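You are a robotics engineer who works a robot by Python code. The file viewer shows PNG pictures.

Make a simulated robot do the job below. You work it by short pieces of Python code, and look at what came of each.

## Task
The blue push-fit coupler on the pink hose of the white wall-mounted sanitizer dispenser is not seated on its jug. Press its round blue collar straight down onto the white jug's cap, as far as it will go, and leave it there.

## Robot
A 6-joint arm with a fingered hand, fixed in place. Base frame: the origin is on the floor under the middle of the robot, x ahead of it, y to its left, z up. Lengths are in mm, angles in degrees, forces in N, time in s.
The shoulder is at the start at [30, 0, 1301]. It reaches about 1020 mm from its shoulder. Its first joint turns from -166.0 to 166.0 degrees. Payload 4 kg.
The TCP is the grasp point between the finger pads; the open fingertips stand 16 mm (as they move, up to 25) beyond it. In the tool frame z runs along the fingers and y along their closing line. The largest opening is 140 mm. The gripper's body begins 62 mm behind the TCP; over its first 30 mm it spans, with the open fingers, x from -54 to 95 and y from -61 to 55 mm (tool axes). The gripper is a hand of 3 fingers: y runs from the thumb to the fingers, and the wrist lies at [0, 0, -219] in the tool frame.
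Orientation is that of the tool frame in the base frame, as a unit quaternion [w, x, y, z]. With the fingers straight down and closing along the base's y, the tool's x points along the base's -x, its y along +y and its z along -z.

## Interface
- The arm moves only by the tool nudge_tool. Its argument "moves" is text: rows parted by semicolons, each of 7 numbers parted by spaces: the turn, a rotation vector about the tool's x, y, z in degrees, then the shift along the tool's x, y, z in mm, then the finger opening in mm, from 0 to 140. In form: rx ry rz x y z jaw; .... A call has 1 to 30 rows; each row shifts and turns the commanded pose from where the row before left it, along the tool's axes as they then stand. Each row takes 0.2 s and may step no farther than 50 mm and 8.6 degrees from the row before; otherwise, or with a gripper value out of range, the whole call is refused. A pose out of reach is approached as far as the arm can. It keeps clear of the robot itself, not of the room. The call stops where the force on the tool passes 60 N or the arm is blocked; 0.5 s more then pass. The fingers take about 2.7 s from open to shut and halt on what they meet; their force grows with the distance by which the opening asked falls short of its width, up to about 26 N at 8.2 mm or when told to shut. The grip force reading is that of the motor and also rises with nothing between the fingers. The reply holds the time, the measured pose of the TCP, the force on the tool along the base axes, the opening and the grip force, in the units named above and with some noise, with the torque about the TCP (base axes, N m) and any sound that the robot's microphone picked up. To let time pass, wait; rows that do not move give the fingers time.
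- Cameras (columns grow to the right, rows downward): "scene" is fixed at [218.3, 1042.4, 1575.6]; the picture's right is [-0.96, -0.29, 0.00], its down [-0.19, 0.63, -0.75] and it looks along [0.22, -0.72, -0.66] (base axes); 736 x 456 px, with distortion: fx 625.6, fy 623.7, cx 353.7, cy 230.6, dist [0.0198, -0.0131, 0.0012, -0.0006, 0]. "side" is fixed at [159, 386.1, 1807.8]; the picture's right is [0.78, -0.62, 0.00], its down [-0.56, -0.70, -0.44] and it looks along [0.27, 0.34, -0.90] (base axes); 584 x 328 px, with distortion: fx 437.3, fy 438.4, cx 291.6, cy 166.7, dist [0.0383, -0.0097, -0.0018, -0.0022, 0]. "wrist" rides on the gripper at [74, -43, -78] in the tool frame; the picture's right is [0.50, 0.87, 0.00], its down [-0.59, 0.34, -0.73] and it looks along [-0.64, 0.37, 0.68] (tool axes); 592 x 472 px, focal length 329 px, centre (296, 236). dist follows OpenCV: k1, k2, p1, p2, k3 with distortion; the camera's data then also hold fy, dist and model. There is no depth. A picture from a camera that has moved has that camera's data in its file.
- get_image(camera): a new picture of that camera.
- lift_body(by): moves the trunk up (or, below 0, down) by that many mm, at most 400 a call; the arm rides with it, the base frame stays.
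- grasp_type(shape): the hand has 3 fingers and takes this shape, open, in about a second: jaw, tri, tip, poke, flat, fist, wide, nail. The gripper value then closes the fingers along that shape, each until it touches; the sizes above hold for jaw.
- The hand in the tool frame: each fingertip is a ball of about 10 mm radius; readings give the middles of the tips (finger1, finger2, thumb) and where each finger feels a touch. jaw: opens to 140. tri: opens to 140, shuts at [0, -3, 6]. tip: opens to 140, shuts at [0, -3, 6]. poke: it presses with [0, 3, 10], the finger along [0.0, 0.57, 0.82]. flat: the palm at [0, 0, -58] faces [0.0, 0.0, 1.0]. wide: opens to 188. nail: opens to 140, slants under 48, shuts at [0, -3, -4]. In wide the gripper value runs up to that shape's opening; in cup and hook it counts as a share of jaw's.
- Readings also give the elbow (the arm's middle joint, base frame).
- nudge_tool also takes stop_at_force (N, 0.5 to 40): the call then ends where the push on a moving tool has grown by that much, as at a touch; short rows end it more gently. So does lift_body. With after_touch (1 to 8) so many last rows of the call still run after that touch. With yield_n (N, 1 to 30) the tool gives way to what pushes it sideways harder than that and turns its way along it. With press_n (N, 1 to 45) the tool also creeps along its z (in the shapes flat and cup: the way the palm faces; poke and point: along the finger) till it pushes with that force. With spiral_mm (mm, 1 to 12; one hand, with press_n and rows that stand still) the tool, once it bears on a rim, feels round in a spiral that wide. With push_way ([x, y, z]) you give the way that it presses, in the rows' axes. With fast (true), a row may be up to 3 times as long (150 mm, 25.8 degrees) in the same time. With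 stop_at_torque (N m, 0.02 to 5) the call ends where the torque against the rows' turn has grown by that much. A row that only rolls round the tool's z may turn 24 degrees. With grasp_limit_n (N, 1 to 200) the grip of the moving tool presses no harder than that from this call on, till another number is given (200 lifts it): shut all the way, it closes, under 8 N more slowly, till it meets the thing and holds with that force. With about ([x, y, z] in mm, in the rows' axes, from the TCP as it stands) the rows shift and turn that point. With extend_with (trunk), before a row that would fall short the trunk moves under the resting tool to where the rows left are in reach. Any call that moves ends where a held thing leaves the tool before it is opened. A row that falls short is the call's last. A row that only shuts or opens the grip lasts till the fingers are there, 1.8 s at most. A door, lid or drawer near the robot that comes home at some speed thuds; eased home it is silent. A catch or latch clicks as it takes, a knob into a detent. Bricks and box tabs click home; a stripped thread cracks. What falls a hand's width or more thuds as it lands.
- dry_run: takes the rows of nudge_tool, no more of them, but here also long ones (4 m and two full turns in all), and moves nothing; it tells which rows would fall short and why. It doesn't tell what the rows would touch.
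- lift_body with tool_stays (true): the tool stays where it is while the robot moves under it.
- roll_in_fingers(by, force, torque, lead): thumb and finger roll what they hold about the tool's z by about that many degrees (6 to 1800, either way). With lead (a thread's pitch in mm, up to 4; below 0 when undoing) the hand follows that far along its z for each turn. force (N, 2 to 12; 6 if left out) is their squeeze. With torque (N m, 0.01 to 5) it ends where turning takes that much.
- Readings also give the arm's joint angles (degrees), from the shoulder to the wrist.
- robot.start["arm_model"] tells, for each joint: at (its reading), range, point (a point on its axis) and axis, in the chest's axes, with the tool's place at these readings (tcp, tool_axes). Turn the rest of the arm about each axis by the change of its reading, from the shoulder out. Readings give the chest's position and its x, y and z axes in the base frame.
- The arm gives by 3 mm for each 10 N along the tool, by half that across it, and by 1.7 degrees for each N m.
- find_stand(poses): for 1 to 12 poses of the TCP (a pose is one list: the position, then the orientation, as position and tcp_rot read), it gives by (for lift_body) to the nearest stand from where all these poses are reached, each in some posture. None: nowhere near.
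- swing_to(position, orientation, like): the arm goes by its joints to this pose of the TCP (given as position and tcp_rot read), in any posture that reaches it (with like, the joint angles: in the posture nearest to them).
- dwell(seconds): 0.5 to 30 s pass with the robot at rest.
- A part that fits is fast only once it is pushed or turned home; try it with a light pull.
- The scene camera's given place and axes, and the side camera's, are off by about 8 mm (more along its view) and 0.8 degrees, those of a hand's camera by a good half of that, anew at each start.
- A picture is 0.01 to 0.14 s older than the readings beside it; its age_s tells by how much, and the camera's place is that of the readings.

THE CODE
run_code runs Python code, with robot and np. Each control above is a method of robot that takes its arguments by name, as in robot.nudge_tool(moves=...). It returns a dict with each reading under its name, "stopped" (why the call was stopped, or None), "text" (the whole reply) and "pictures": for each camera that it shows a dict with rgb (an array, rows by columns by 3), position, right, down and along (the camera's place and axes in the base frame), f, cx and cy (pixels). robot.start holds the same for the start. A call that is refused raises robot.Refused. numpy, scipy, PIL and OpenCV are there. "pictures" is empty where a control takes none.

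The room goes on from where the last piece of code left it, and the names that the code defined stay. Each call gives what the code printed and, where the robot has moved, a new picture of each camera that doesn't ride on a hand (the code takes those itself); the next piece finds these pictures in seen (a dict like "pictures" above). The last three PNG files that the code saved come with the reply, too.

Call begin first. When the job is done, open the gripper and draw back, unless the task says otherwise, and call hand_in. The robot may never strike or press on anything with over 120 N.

Request:
begin()

```text
The code runs in /workdir/runs/start0.
time_s: 0.0
position: [357.6, 325.9, 1199.4]
tcp_rot: [-0.001, 0.0, 1.0, -0.001]
contact_force: [0.7, -0.5, 0.1]
ft_torque: [-0.02, 0.04, 0.0]
opening: 139.8
grip_force: 0.1
shape: jaw
fingertips: [[69.0, 39.9, 5.8], [-69.0, 39.9, 6.3], [-0.5, -80.4, 5.8]]
joint angles: [-44.9, 18.3, 0.0, 132.7, 0.0, 90.0, -45.1]
elbow: [109.2, 81.1, 1645.6]
trunk travel left (down, up): [-300.0, 290.0]
chest position: [0.1, 0.8, 1300.2]
chest axes: [[1.0, 0.0, -0.0001], [0.0, 1.0, -0.0002], [0.0001, 0.0002, 1.0]]
at 0 s; pictures: scene, side
```

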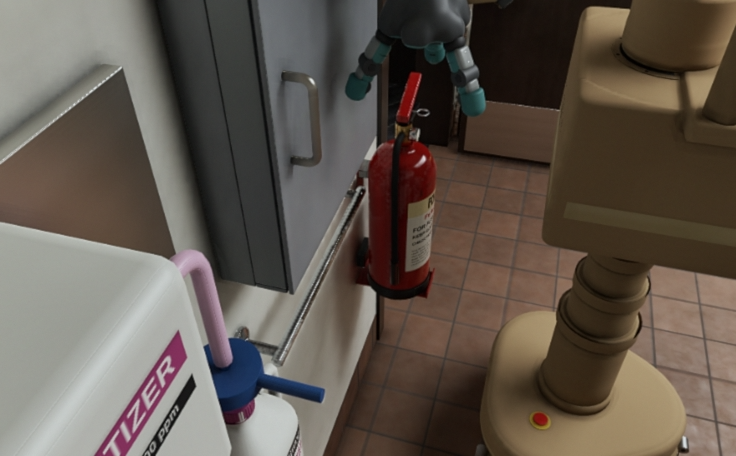

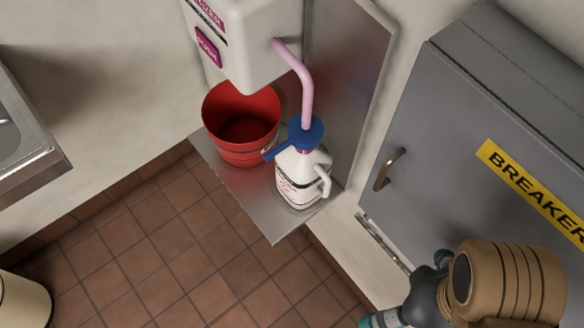

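```python
from PIL import Image
import cv2
print(robot.start.keys())
print(robot.start['arm_model'])
print(robot.start['text'])
P={}
for c in ['scene','side','wrist']:
    r=robot.get_image(camera=c)
    p=r['pictures'][c]
    P[c]=p
    print(c,{k:v for k,v in p.items() if k!='rgb'})
    im=Image.fromarray(p['rgb']); im.resize((im.width*2,im.height*2),Image.LANCZOS).save(c+'.png')
```

```text
dict_keys(['stopped', 'text', 'time_s', 'position', 'tcp_rot', 'contact_force', 'ft_torque', 'opening', 'grip_force', 'shape', 'fingertips', 'joint angles', 'elbow', 'trunk travel left (down, up)', 'chest position', 'chest axes', 'pictures', 'arm_model'])
{'at': [-44.92, 18.33, 0.0, 132.69, -0.01, 90.0, -45.08], 'range': [[-164.0, 164.0], [-52.0, 84.0], [0.0, 0.0], [28.0, 167.0], [-164.0, 164.0], [-115.0, 115.0], [-172.0, 172.0]], 'point': [[29.8, -0.2, -165.4], [29.8, -0.2, 0.3], [54.1, 24.0, 103.9], [110.8, 80.5, 345.8], [285.7, 255.0, 118.0], [356.5, 325.6, 118.0], [356.6, 325.6, 53.0]], 'axis': [[0.0001, 0.0002, -1.0], [0.0, 0.0, 0.0], [0.0, 0.0, 0.0], [0.0, 0.0, 0.0], [0.7081, 0.7061, 0.0002], [-0.7061, 0.7081, -0.0001], [0.0002, 0.0001, -1.0]], 'slides': [False, False, False, False, False, False, False], 'tcp': [356.6, 325.6, -101.0], 'tool_axes': [[-1.0, 0.0001, -0.0002], [0.0001, 1.0, 0.0001], [0.0002, 0.0001, -1.0]]}
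time_s: 0.0
position: [357.6, 325.9, 1199.4]
tcp_rot: [-0.001, 0.0, 1.0, -0.001]
contact_force: [0.7, -0.5, 0.1]
ft_torque: [-0.02, 0.04, 0.0]
opening: 139.8
grip_force: 0.1
shape: jaw
fingertips: [[69.0, 39.9, 5.8], [-69.0, 39.9, 6.3], [-0.5, -80.4, 5.8]]
joint angles: [-44.9, 18.3, 0.0, 132.7, 0.0, 90.0, -45.1]
elbow: [109.2, 81.1, 1645.6]
trunk travel left (down, up): [-300.0, 290.0]
chest position: [0.1, 0.8, 1300.2]
chest axes: [[1.0, 0.0, -0.0001], [0.0, 1.0, -0.0002], [0.0001, 0.0002, 1.0]]
scene {'position': array([ 218.3, 1042.4, 1575.6]), 'right': array([-0.9568, -0.2909,  0.    ]), 'down': array([-0.1923,  0.6324, -0.7504]), 'along': array([ 0.2183, -0.7179, -0.661 ]), 'f': 625.6, 'cx': 353.7, 'cy': 230.6, 'fy': 623.7, 'dist': array([ 0.0198, -0.0131,  0.0012, -0.0006,  0.    ]), 'model': 'radial', 'age_s': 0.071}
side {'position': array([ 159. ,  386.1, 1807.8]), 'right': array([ 0.7823, -0.6229,  0.    ]), 'down': array([-0.5592, -0.7023, -0.4405]), 'along': array([ 0.2744,  0.3446, -0.8978]), 'f': 437.3, 'cx': 291.6, 'cy': 166.7, 'fy': 438.4, 'dist': array([ 0.0383, -0.0097, -0.0018, -0.0022,  0.    ]), 'model': 'radial', 'age_s': 0.111}
wrist {'position': array([ 282.4,  281.3, 1276.6]), 'right': array([-5.011e-01,  8.654e-01,  1.000e-04]), 'down': array([0.587 , 0.3399, 0.7347]), 'along': array([ 0.6357,  0.3683, -0.6784]), 'f': 328.9, 'cx': 296.0, 'cy': 236.0, 'age_s': 0.054}
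at 0 s; pictures: scene.png, side.png, wrist.png
```

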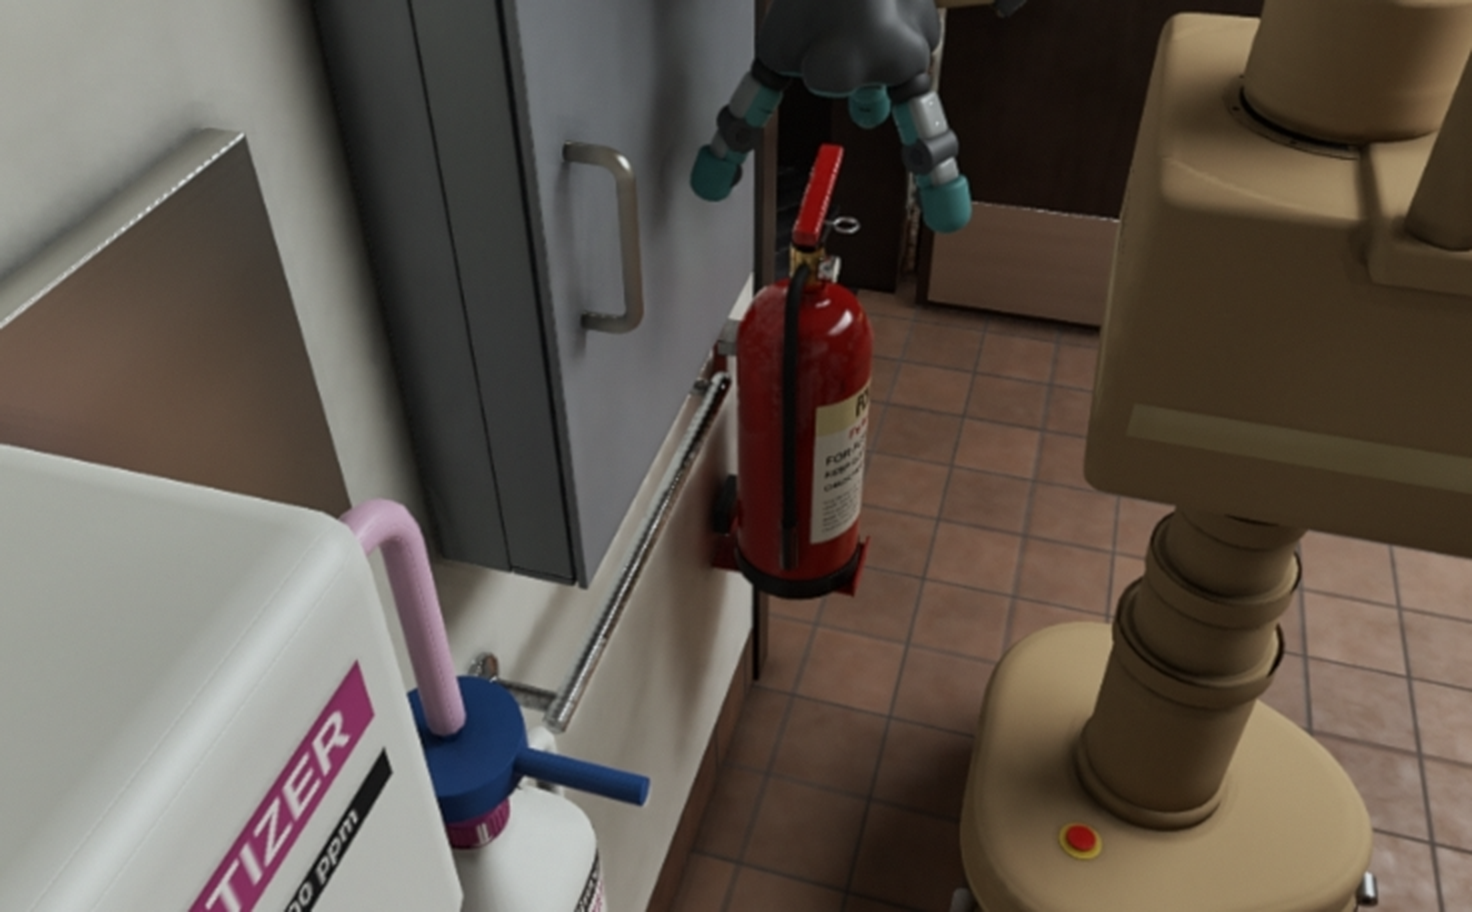

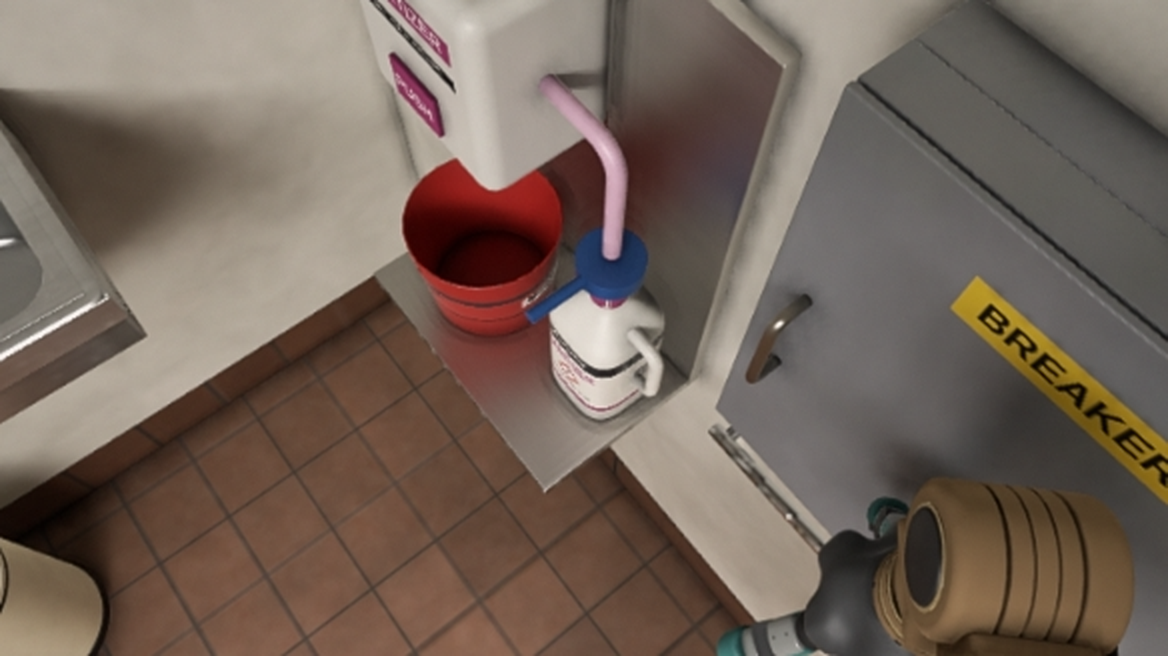

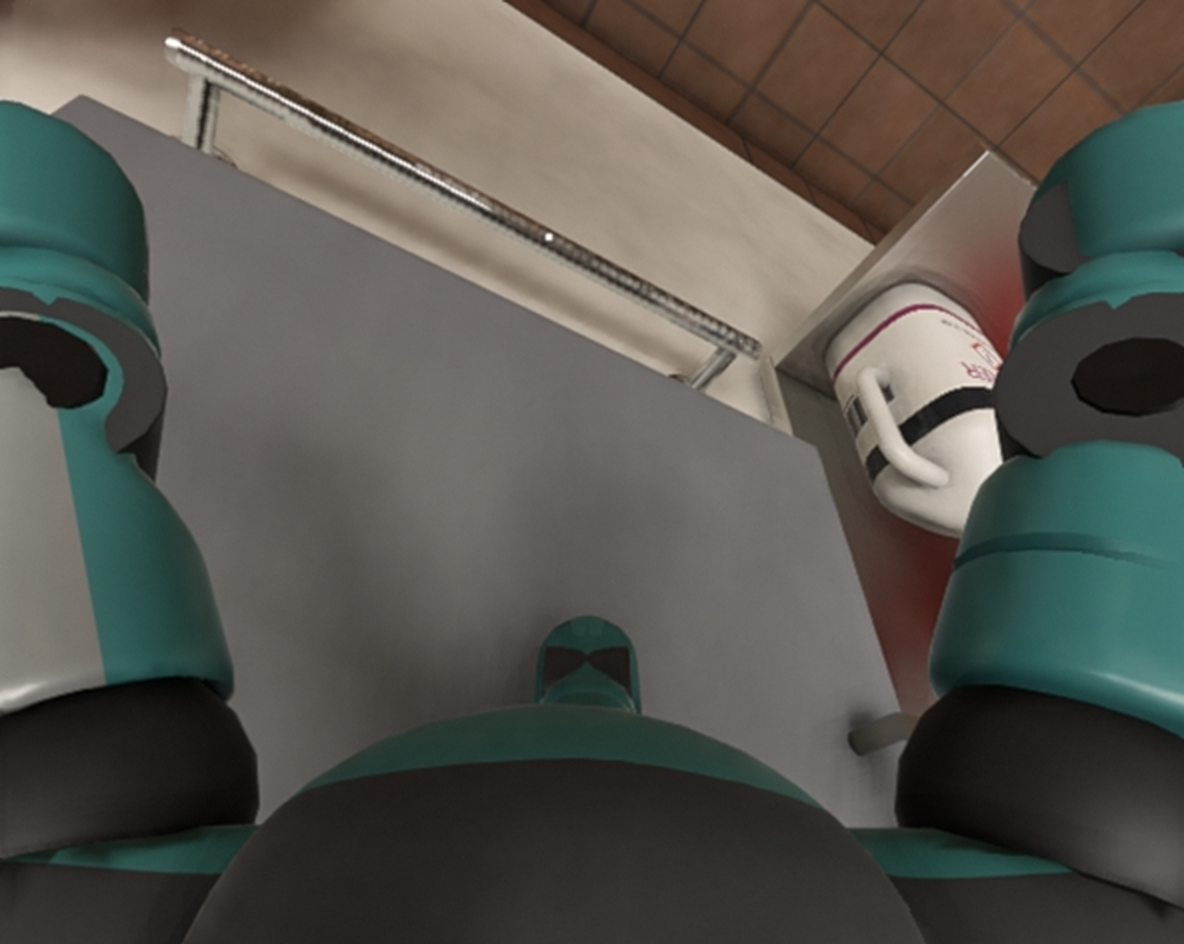

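```python
from scipy.spatial.transform import Rotation as Rot
np.set_printoptions(precision=1,suppress=True)
def KD(p):
    K=np.array([[p['f'],0,p['cx']],[0,p.get('fy',p['f']),p['cy']],[0,0,1.]])
    return K,np.array(p.get('dist',np.zeros(5)),float)
def ray(p,u,v):
    K,D=KD(p)
    x,y=cv2.undistortPoints(np.array([[[u,v]]],float),K,D)[0,0]
    d=x*np.array(p['right'])+y*np.array(p['down'])+np.array(p['along'])
    return np.array(p['position'],float),d/np.linalg.norm(d)
def proj(p,X):
    K,D=KD(p)
    R=np.array([p['right'],p['down'],p['along']])
    Xc=(np.atleast_2d(X)-p['position'])@R.T
    return cv2.projectPoints(Xc.astype(float),np.zeros(3),np.zeros(3),K,D)[0][:,0]
def tri(*obs):
    A=np.zeros((3,3));b=np.zeros(3);rs=[]
    for p,u,v in obs:
        o,d=ray(p,u,v);M=np.eye(3)-np.outer(d,d);A+=M;b+=M@o;rs.append((o,M))
    X=np.linalg.solve(A,b)
    return X,[round(float(np.linalg.norm(M@(X-o))),1) for o,M in rs]
def onplane(p,u,v,ax,val):
    o,d=ray(p,u,v);return o+d*(val-o[ax])/d[ax]
def crop(p,box,s,name):
    im=Image.fromarray(p['rgb']).crop(box);im.resize((im.width*s,im.height*s),Image.BICUBIC).save(name)
S,D_,W=P['scene'],P['side'],P['wrist']
print('hose base',tri((S,223.5,363),(D_,306,127)))
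print('stub end',tri((S,321.5,395),(D_,265.5,158)))
print('hose bend',tri((S,195,258),(D_,305,75)))
print('handle top',tri((S,285,76),(D_,403,150)))
print('handle bot',tri((S,293,160),(D_,387,181)))
print('panel corner',tri((S,292,292),(D_,359,205),(W,409,224)))
print('plate corner',tri((S,122,67),(D_,393,34)))
print('shelf corner',tri((D_,273,245),(W,494,76)))
print('shelf corner2',tri((D_,345,191),(W,389,183)))
print('finger',proj(S,[[357.6+69,325.9+40,1193.6],[357.6-69,325.9+40,1193.6]]),proj(D_,[[357.6+69,325.9+40,1193.6],[357.6-69,325.9+40,1193.6]]))
crop(S,(160,230,350,456),5,'a.png');crop(D_,(230,20,380,230),5,'b.png')
```

```text
hose base (array([ 455.5,  718.4, 1070. ]), [4.7, 4.7])
stub end (array([ 354.4,  718.7, 1059.3]), [5.5, 5.5])
hose bend (array([ 454.5,  726.9, 1222.6]), [5.2, 5.2])
handle top (array([ 453.4,  513.4, 1278.4]), [2.5, 2.5])
handle bot (array([ 451.5,  514.2, 1176.9]), [2.4, 2.4])
panel corner (array([456.9, 545.5, 993.7]), [5.7, 4.2, 3.6])
plate corner (array([ 542.1,  639.7, 1335.3]), [1.4, 1.4])
shelf corner (array([309.8, 652.2, 747.3]), [2.8, 2.8])
shelf corner2 (array([546.5, 649.2, 751.4]), [0.8, 0.8])
finger [[351.7  86.3]
 [461.3 102.5]] [[449.1 262.8]
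 [377.7 327.7]]
at 0 s; pictures: a.png, b.png
```

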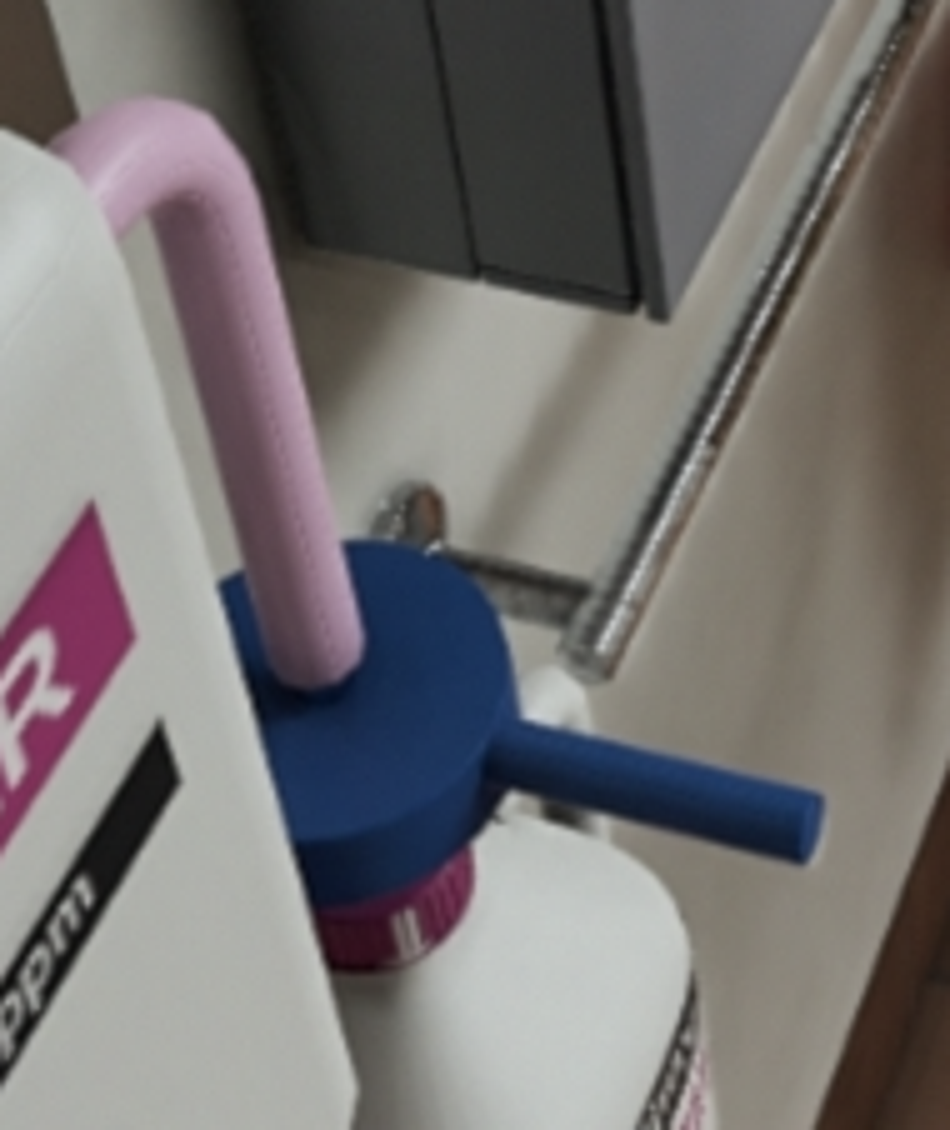

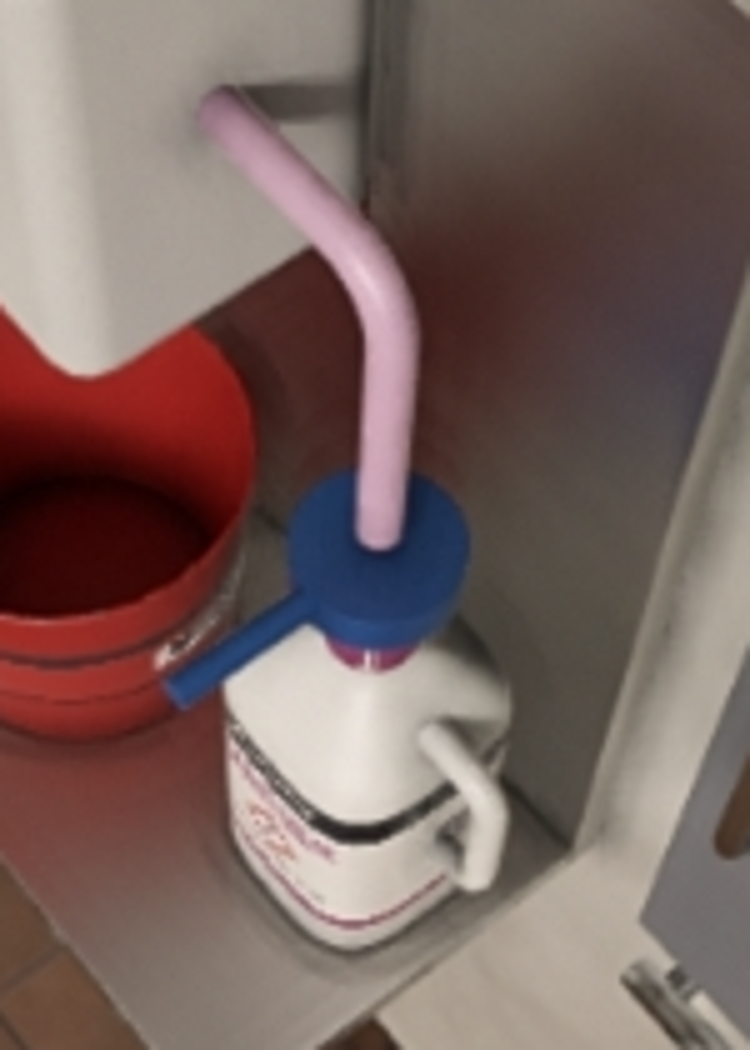

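```python
print('disp bottom corner',tri((S,231,448),(D_,247,94)))
print('hose entry',onplane(D_,274,43,0,455))
last=robot.get_image(camera='side')
def Rq(q): return Rot.from_quat([q[1],q[2],q[3],q[0]])
def qR(R):
    q=R.as_quat();return [q[3],q[0],q[1],q[2]]
state={'r':robot.start,'jaw':140}
def pose():
    r=state['r'];return np.array(r['position'],float),Rq(r['tcp_rot'])
def rows_to(p1,R1=None,jaw=None,step=30,astep=6,start=None):
    p0,R0=start or pose()
    if R1 is None:R1=R0
    if jaw is None:jaw=state['jaw']
    p1=np.array(p1,float)
    rv=(R0.inv()*R1).as_rotvec()
    n=int(max(1,np.ceil(np.linalg.norm(p1-p0)/step),np.ceil(np.degrees(np.linalg.norm(rv))/astep)))
    rows=[];R=R0
    for i in range(n):
        d=R.inv().apply((p1-p0)/n)
        rows.append(' '.join('%.3f'%v for v in [*np.degrees(rv/n),*d,jaw]))
        R=R*Rot.from_rotvec(rv/n)
    return rows
def show(r):
    for k in ['stopped','time_s','position','tcp_rot','contact_force','ft_torque','opening','fingertips','joint angles','elbow']:
        print(k,r.get(k),end=' | ')
    print()
def go(p1,R1=None,jaw=None,step=30,astep=6,**kw):
    rows=rows_to(p1,R1,jaw,step,astep)
    if jaw is not None: state['jaw']=jaw
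    r=robot.nudge_tool(moves=';'.join(rows),**kw);state['r']=r;show(r);return r
def snap(c,name=None,s=2):
    p=robot.get_image(camera=c)['pictures'][c]
    im=Image.fromarray(p['rgb']); im.resize((im.width*s,im.height*s),Image.LANCZOS).save(name or c+'.png');return p
r=go([290,400,1199])
print(r['text'])
for sh in ['jaw','tri','tip']:
    r=robot.grasp_type(shape=sh)
    for o in [80,50,30,0]:
        r=robot.nudge_tool(moves='0 0 0 0 0 0 %d'%o)
        print(sh,o,r['opening'],r['fingertips'])
for sh in ['flat','fist','poke']:
    r=robot.grasp_type(shape=sh);print(sh,r['opening'],r['fingertips'])
    p=robot.get_image(camera='scene')['pictures']['scene'];crop(p,(330,0,600,230),3,sh+'.png')
state['r']=r
```

```text
disp bottom corner (array([ 392.6,  822.5, 1118.6]), [6.1, 6.1])
hose entry [ 455.   805.2 1235.3]
stopped None | time_s 1.3 | position [289.2, 398.5, 1198.6] | tcp_rot [0.0, 0.0, 1.0, -0.002] | contact_force [0.3, 0.1, -0.2] | ft_torque [0.0, 0.04, -0.04] | opening 139.8 | fingertips [[69.0, 39.9, 5.8], [-69.0, 39.9, 6.3], [-0.5, -80.4, 5.8]] | joint angles [-57.1, 20.2, 0.0, 131.8, -0.1, 90.0, -32.8] | elbow [97.7, 106.5, 1639.8] | 
time_s: 1.3
position: [289.2, 398.5, 1198.6]
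tcp_rot: [0.0, 0.0, 1.0, -0.002]
contact_force: [0.3, 0.1, -0.2]
ft_torque: [0.0, 0.04, -0.04]
opening: 139.8
grip_force: 0.1
shape: jaw
fingertips: [[69.0, 39.9, 5.8], [-69.0, 39.9, 6.3], [-0.5, -80.4, 5.8]]
joint angles: [-57.1, 20.2, 0.0, 131.8, -0.1, 90.0, -32.8]
elbow: [97.7, 106.5, 1639.8]
joints allow a turn about the tool's z of: [200.0, -140.0]
trunk travel left (down, up): [-300.0, 290.0]
chest position: [0.1, 0.7, 1300.2]
chest axes: [[1.0, -0.0001, -0.0001], [0.0001, 1.0, -0.0001], [0.0001, 0.0001, 1.0]]
jaw 80 80.3 [[43.2, 25.3, 4.3], [-43.4, 25.2, 4.8], [-0.3, -50.1, 4.9]]
jaw 50 48.8 [[29.8, 17.2, 5.5], [-28.8, 17.4, 5.2], [-0.4, -33.8, 5.0]]
jaw 30 31.1 [[15.2, 9.3, 0.5], [-14.9, 8.8, 1.1], [-0.3, -20.0, 1.6]]
jaw 0 0.0 [[7.9, 5.9, 5.4], [-7.3, 5.1, 5.3], [0.4, -9.3, 4.8]]
tri 80 80.1 [[43.2, 25.0, 4.5], [-43.6, 24.9, 5.2], [0.9, -50.2, 5.3]]
tri 50 47.8 [[24.9, 13.3, 3.6], [-25.8, 13.2, 2.9], [0.1, -29.9, 2.4]]
tri 30 31.3 [[18.3, 9.9, 2.8], [-18.4, 10.5, 2.9], [0.2, -22.8, 4.4]]
tri 0 0.0 [[8.4, 4.7, 4.8], [-7.9, 4.5, 4.4], [0.0, -6.7, 2.7]]
tip 80 80.1 [[44.3, 24.9, 4.9], [-43.5, 25.0, 5.1], [0.1, -50.0, 4.4]]
tip 50 50.1 [[27.4, 14.9, 4.4], [-27.1, 14.7, 5.2], [-0.5, -33.0, 4.1]]
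tip 30 32.4 [[15.8, 8.7, 1.4], [-16.5, 8.8, 1.3], [-0.3, -20.7, 2.8]]
tip 0 0.0 [[7.6, 4.8, 5.4], [-7.7, 4.6, 5.2], [0.1, -8.5, 4.1]]
flat 133.1 [[24.4, 13.6, 12.1], [-24.2, 13.7, 11.7], [-0.1, 4.7, -5.3]]
fist 0.0 [[8.0, 5.1, -1.9], [-7.9, 5.2, -1.9], [0.0, -5.5, -5.8]]
poke 0.0 [[29.2, 16.8, -16.7], [-28.3, 16.4, -15.3], [-0.8, -2.0, 0.4]]
at 29 s; pictures: scene, side, flat.png, fist.png, poke.png
```

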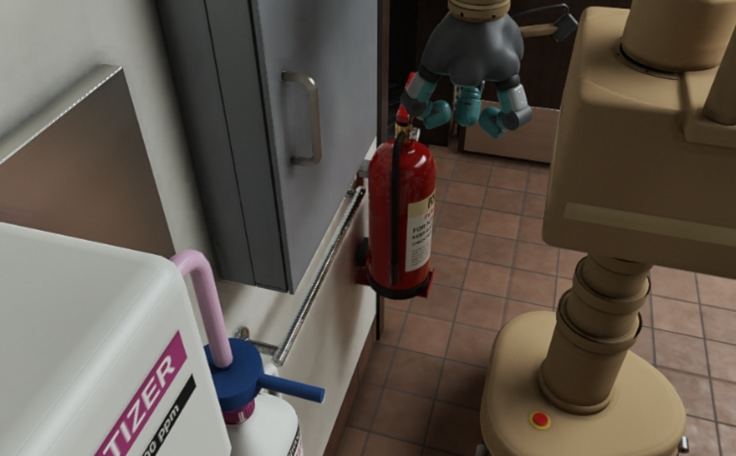

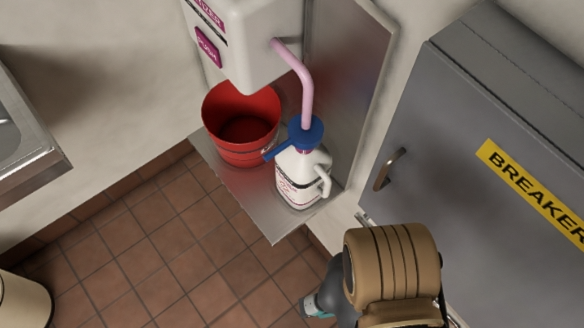

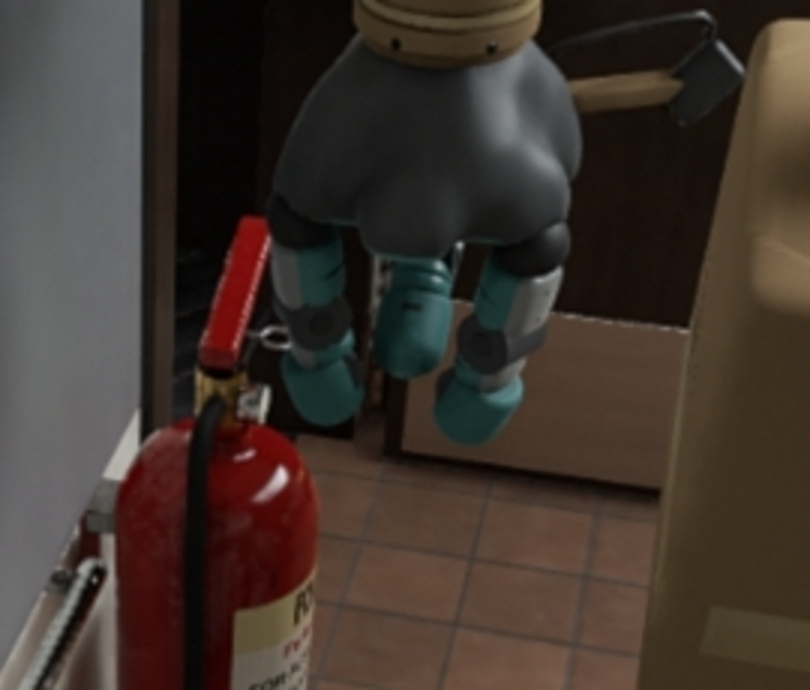

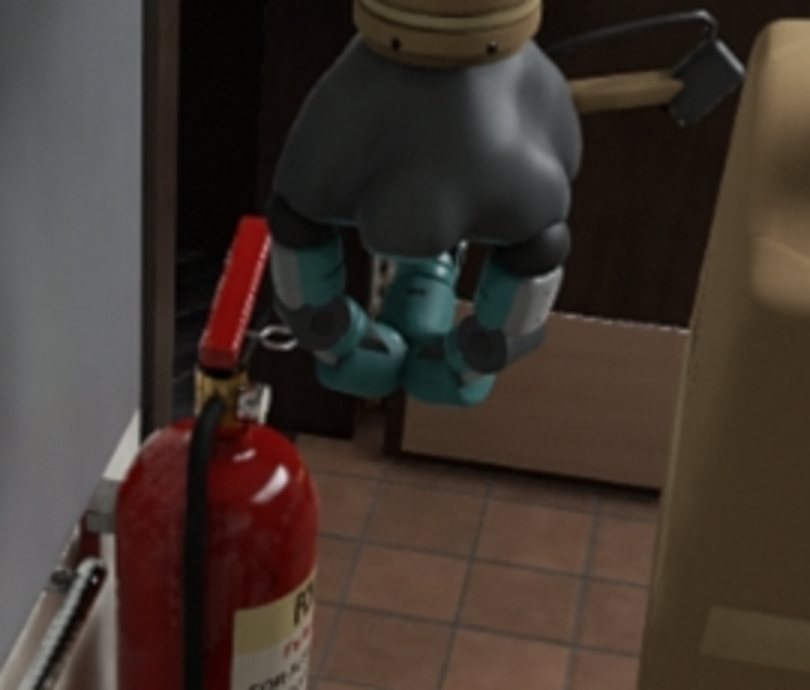

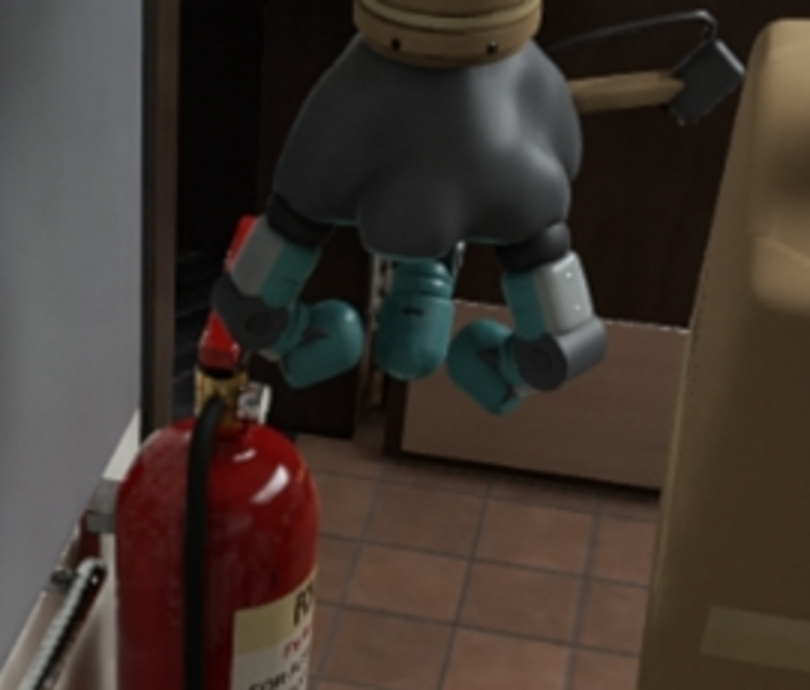

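```python
def ori(az,phi,roll=0):
    a,f=np.radians(az),np.radians(phi)
    z=np.array([np.cos(f)*np.cos(a),np.cos(f)*np.sin(a),-np.sin(f)])
    y=np.array([np.sin(f)*np.cos(a),np.sin(f)*np.sin(a),np.cos(f)])
    return Rot.from_matrix(np.c_[np.cross(y,z),y,z])*Rot.from_euler('z',roll,degrees=True)
r=robot.grasp_type(shape='jaw');state['r']=r;state['jaw']=80
R1=ori(45,40)
rows=rows_to([290,570,1130],R1,step=45,astep=8)
rows+=rows_to([350,613,1080],R1,start=(np.array([290,570,1130.]),R1),step=45)
rows+=rows_to([448,711,1080],R1,start=(np.array([350,613,1080.]),R1),step=45)
rows+=rows_to([448,711,1040],R1,start=(np.array([448,711,1080.]),R1),step=45)
print(len(rows));print(robot.dry_run(moves=';'.join(rows))['text'])
```

```text
16
would fall short: row 2, 3, 4, 5, 6, 7, 8, 9, 10, 11, 12, 13, 14, 15 (row 2: the arm would meet the robot's body; short by 4.0 mm and 1.0 degrees; another posture of the arm reaches the last pose; with extend_with the robot looks for a place from which the rows are in reach)
fingertips at the last pose, as now bent (base frame): [[421.0, 782.0, 1068.0], [517.0, 686.0, 1069.0], [418.0, 683.0, 978.0]]
at 30 s; pictures: scene, side
```

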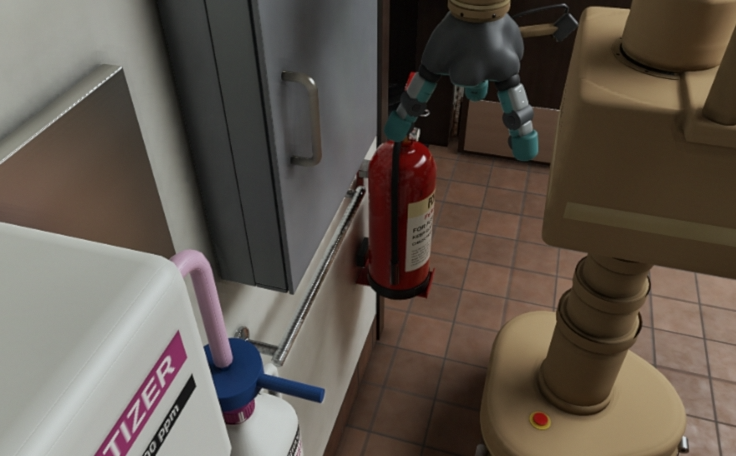

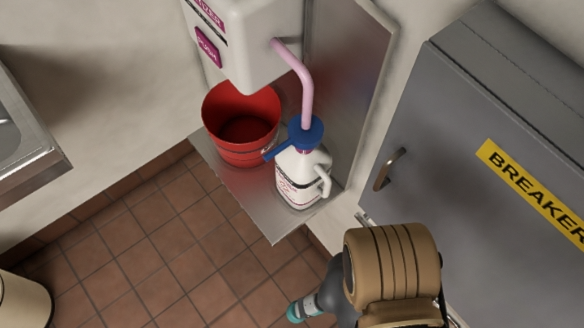

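```python
def path(wps,step=45,astep=8,jaw=None):
    st=pose();rows=[];ends=[]
    for p,R in wps:
        R=R if R is not None else st[1]
        rows+=rows_to(p,R,jaw=jaw,step=step,astep=astep,start=st);st=(np.array(p,float),R);ends.append(len(rows))
    return rows,ends
for az in [45,58]:
  for wps in [[([290,570,1199],None),([350,613,1080],ori(az,40)),([448,711,1080],None),([448,711,1040],None)],
            [([290,570,1199],ori(az,90)),([330,613,1150],ori(az,40)),([350,613,1080],None),([448,711,1080],None),([448,711,1040],None)],
            [([290,570,1199],ori(az,90))],[([290,570,1199],None)]]:
    rows,ends=path(wps)
    print(az,ends,robot.dry_run(moves=';'.join(rows))['text'])
print(robot.find_stand(poses=[[448,711,1080,*qR(R1)],[448,711,1040,*qR(R1)],[350,613,1080,*qR(R1)]])['text'])
```

```text
45 [4, 13, 17, 18] would fall short: row 1, 2, 3, 4, 12, 13 (row 1: the arm would meet the robot's body; short by 17.0 mm and 0.0 degrees; another posture of the arm reaches the last pose; with extend_with the robot looks for a place from which the rows are in reach)
fingertips at the last pose, as now bent (base frame): [[421.0, 782.0, 1068.0], [517.0, 686.0, 1069.0], [418.0, 683.0, 979.0]]
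45 [6, 13, 15, 19, 20] would fall short: row 2, 3, 4, 5, 6, 15 (row 2: the arm would meet the robot's body; short by 29.0 mm and 8.0 degrees; another posture of the arm reaches the last pose; with extend_with the robot looks for a place from which the rows are in reach)
fingertips at the last pose, as now bent (base frame): [[421.0, 782.0, 1068.0], [517.0, 686.0, 1068.0], [418.0, 682.0, 978.0]]
45 [6] would fall short: row 2, 3, 4, 5, 6 (row 2: the arm would meet the robot's body; short by 29.0 mm and 8.0 degrees; another posture of the arm reaches the last pose; with extend_with the robot looks for a place from which the rows are in reach)
fingertips at the last pose, as now bent (base frame): [[269.0, 647.0, 1194.0], [366.0, 552.0, 1194.0], [236.0, 518.0, 1192.0]]
45 [4] would fall short: row 1, 2, 3, 4 (row 1: the arm would meet the robot's body; short by 17.0 mm and 0.0 degrees; another posture of the arm reaches the last pose; with extend_with the robot looks for a place from which the rows are in reach)
fingertips at the last pose, as now bent (base frame): [[222.0, 610.0, 1194.0], [358.0, 611.0, 1194.0], [290.0, 495.0, 1192.0]]
58 [4, 12, 16, 17] would fall short: row 1, 2, 3, 4, 12 (row 1: the arm would meet the robot's body; short by 17.0 mm and 0.0 degrees; another posture of the arm reaches the last pose; with extend_with the robot looks for a place from which the rows are in reach)
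fingertips at the last pose, as now bent (base frame): [[406.0, 774.0, 1068.0], [522.0, 702.0, 1068.0], [425.0, 677.0, 978.0]]
58 [5, 12, 14, 18, 19] would fall short: row 1, 2, 3, 4, 5, 14 (row 1: the arm would meet the robot's body; short by 9.0 mm and 2.0 degrees; another posture of the arm reaches the last pose; with extend_with the robot looks for a place from which the rows are in reach)
fingertips at the last pose, as now bent (base frame): [[406.0, 774.0, 1068.0], [522.0, 702.0, 1068.0], [426.0, 677.0, 978.0]]
58 [5] would fall short: row 1, 2, 3, 4, 5 (row 1: the arm would meet the robot's body; short by 9.0 mm and 2.0 degrees; another posture of the arm reaches the last pose; with extend_with the robot looks for a place from which the rows are in reach)
fingertips at the last pose, as now bent (base frame): [[253.0, 641.0, 1194.0], [369.0, 569.0, 1194.0], [249.0, 507.0, 1192.0]]
58 [4] would fall short: row 1, 2, 3, 4 (row 1: the arm would meet the robot's body; short by 17.0 mm and 0.0 degrees; another posture of the arm reaches the last pose; with extend_with the robot looks for a place from which the rows are in reach)
fingertips at the last pose, as now bent (base frame): [[222.0, 610.0, 1194.0], [358.0, 611.0, 1194.0], [290.0, 495.0, 1192.0]]
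by: -100.0
at 30 s; pictures: scene, side
```

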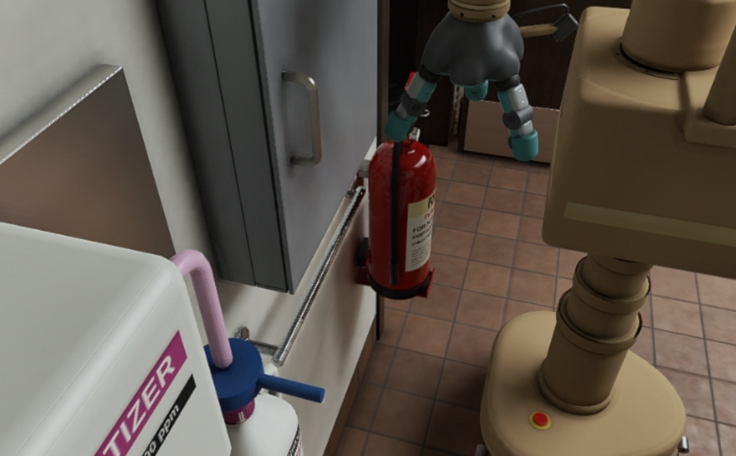

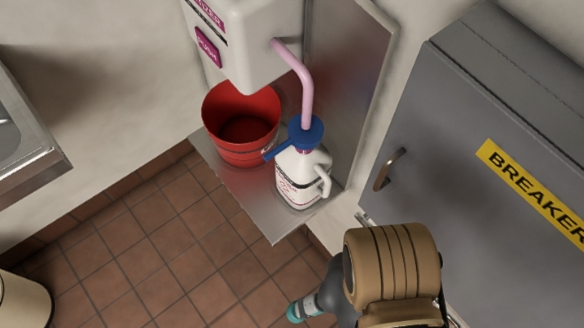

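```python
p0,R0=pose()
for d in [(0,20,0),(0,40,0),(20,40,0),(30,50,0),(0,40,-60),(0,40,-120),(0,40,60),(-20,0,0),(50,150,0),(0,150,-150),(60,200,-100)]:
    rows=rows_to(p0+d,R0,step=45)
    print(d,robot.dry_run(moves=';'.join(rows))['text'].split('\n')[0][:170])
for az in [45,58]:
  for phi in [40,20]:
    R=ori(az,phi);a=np.radians(az);f=np.array([np.cos(a),np.sin(a),0])
    for back in [0,60,130]:
        print(az,phi,back,robot.find_stand(poses=[[*(np.array([448,711,1070])-back*f),*qR(R)]])['text'])
```

```text
(0, 20, 0) every row is in reach
(0, 40, 0) would fall short: row 1 (row 1: the arm would meet the robot's body; short by 15.0 mm and 0.0 degrees; the last pose is in reach with the trunk moved by 50.0 mm; with ext
(20, 40, 0) every row is in reach
(30, 50, 0) every row is in reach
(0, 40, -60) every row is in reach
(0, 40, -120) every row is in reach
(0, 40, 60) would fall short: row 2 (row 2: the arm would meet the robot's body; short by 9.0 mm and 0.0 degrees; the last pose is in reach with the trunk moved by -50.0 mm; with ext
(-20, 0, 0) every row is in reach
(50, 150, 0) every row is in reach
(0, 150, -150) every row is in reach
(60, 200, -100) every row is in reach
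45 40 0 by: 0.0
45 40 60 by: 0.0
45 40 130 by: 0.0
45 20 0 by: -100.0
45 20 60 by: 0.0
45 20 130 by: 0.0
58 40 0 by: 0.0
58 40 60 by: 0.0
58 40 130 by: 0.0
58 20 0 by: 0.0
58 20 60 by: 0.0
58 20 130 by: -100.0
at 30 s; pictures: scene, side
```

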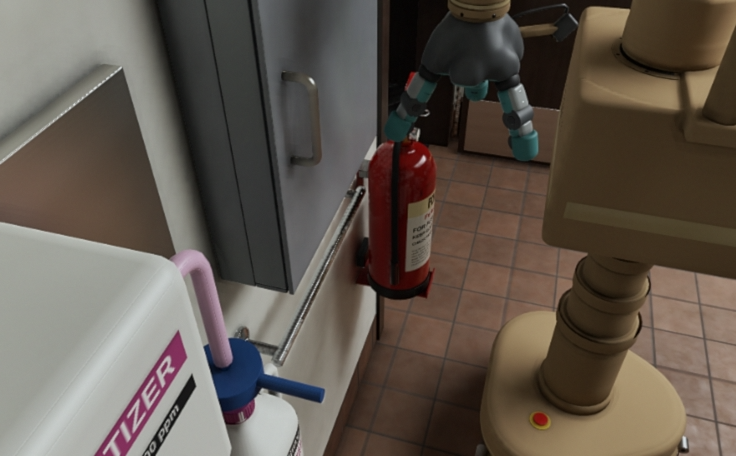

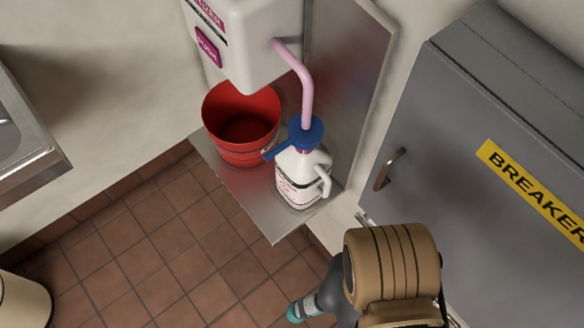

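```python
for az in [45,50,55]:
  a=np.radians(az);f=np.array([np.cos(a),np.sin(a),0]);T=np.array([448,711,1085.])
  for back in [100,130]:
    wps=[([295,440,1110],None),([320,560,1090],ori(az,65)),(T-back*f,ori(az,40)),(T,None),(T-[0,0,45],None)]
    rows,ends=path(wps)
    print(az,back,ends,robot.dry_run(moves=';'.join(rows))['text'].split('\n')[0][:200])
```

```text
45 100 [3, 10, 14, 17, 18] every row is in reach
45 130 [3, 10, 14, 17, 18] every row is in reach
50 100 [3, 9, 13, 16, 17] every row is in reach
50 130 [3, 9, 13, 16, 17] every row is in reach
55 100 [3, 9, 13, 16, 17] every row is in reach
55 130 [3, 9, 13, 16, 17] every row is in reach
at 30 s; pictures: scene, side
```

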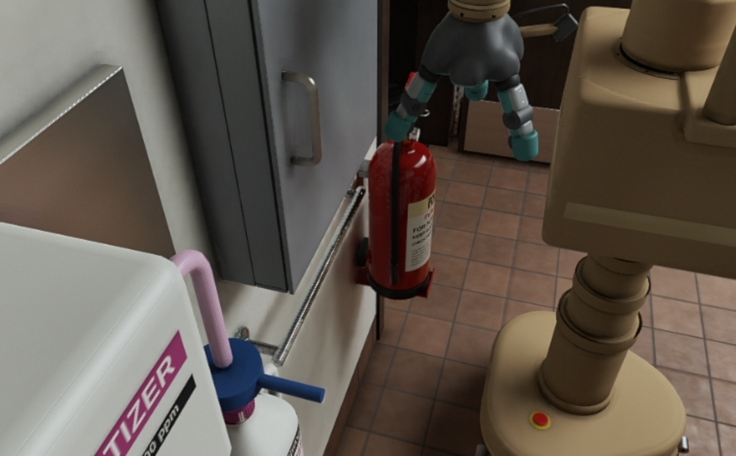

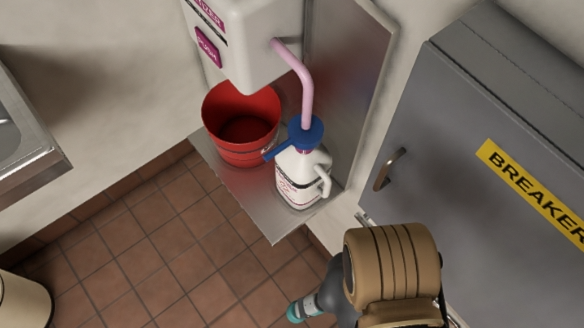

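```python
def run(wps,jaw=None,step=35,astep=6,**kw):
    if jaw is not None: state['jaw']=jaw
    rows,ends=path(wps,step=step,astep=astep)
    r=robot.nudge_tool(moves=';'.join(rows),**kw);state['r']=r;show(r);return r
r=run([([295,440,1110],None),([320,560,1090],ori(50,65))],jaw=110)
W1=snap('wrist')
print(W1['position'],proj(W1,[455,718,1068]))
```

```text
stopped None | time_s 32.9 | position [320.7, 562.1, 1091.5] | tcp_rot [0.073, 0.336, 0.916, 0.207] | contact_force [0.8, -0.3, 0.5] | ft_torque [0.01, 0.02, -0.01] | opening 109.4 | fingertips [[57.1, 32.9, 6.0], [-57.5, 33.3, 5.3], [0.3, -65.0, 4.7]] | joint angles [-64.8, 43.3, 0.0, 145.4, -6.7, 65.6, 16.5] | elbow [137.1, 223.4, 1565.0] | 
[ 216.7  551.9 1142.8] [[493.1 213.2]]
at 33 s; pictures: scene, side, wrist.png
```

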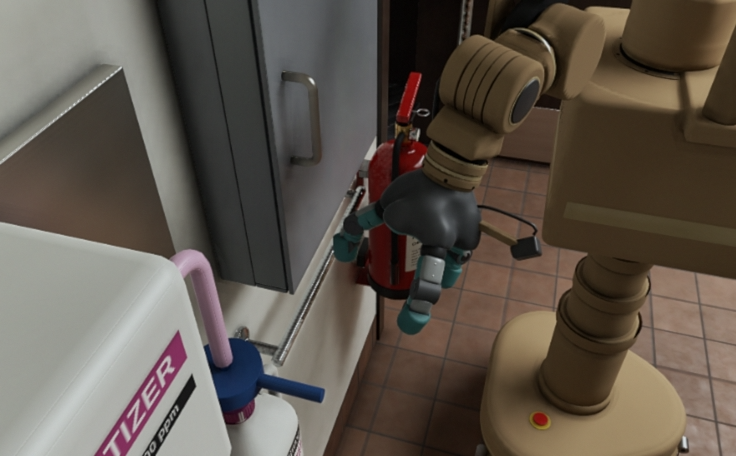

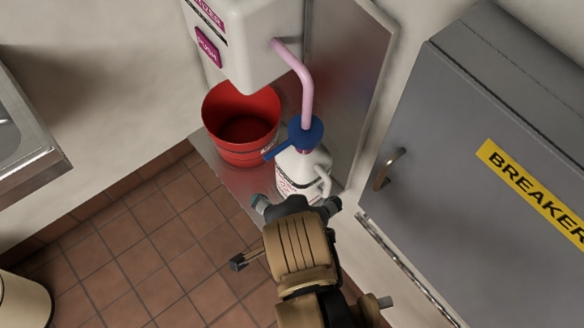

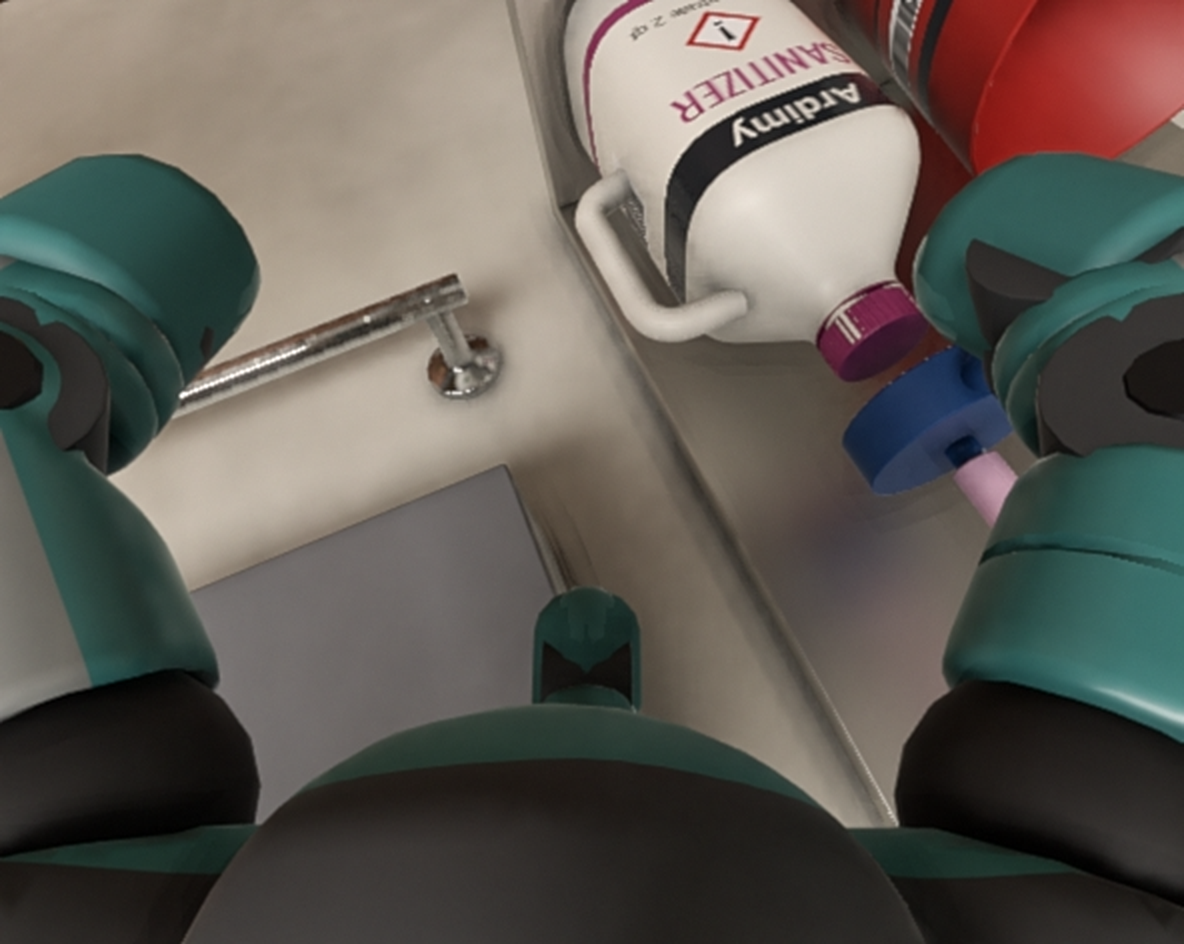

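```python
wps=[([345,610,1045],ori(55,35))]
rows,ends=path(wps,step=35,astep=6);t=robot.dry_run(moves=';'.join(rows))['text'];print(t)
if t.startswith('every'):
    r=run(wps,jaw=140)
    robot.dwell(seconds=0.5)
    W2=snap('wrist')
    print(W2['position'],proj(W2,[455,718,1068]))
```

```text
every row is in reach
fingertips at the last pose, as now bent (base frame): [[311.0, 662.0, 1068.0], [404.0, 596.0, 1069.0], [325.0, 582.0, 988.0]]
stopped None | time_s 34.6 | position [343.3, 609.1, 1042.6] | tcp_rot [0.139, 0.265, 0.848, 0.438] | contact_force [-0.3, 0.5, -1.1] | ft_torque [0.04, 0.02, -0.02] | opening 139.5 | fingertips [[70.9, 39.6, 6.3], [-69.8, 40.1, 5.3], [-0.2, -80.6, 6.4]] | joint angles [-65.5, 58.3, 0.0, 162.9, -14.5, 36.6, 17.7] | elbow [158.0, 278.8, 1491.7] | 
[ 232.2  577.8 1053.6] [[402.1 199.5]]
at 35 s; pictures: scene, side, wrist.png
```

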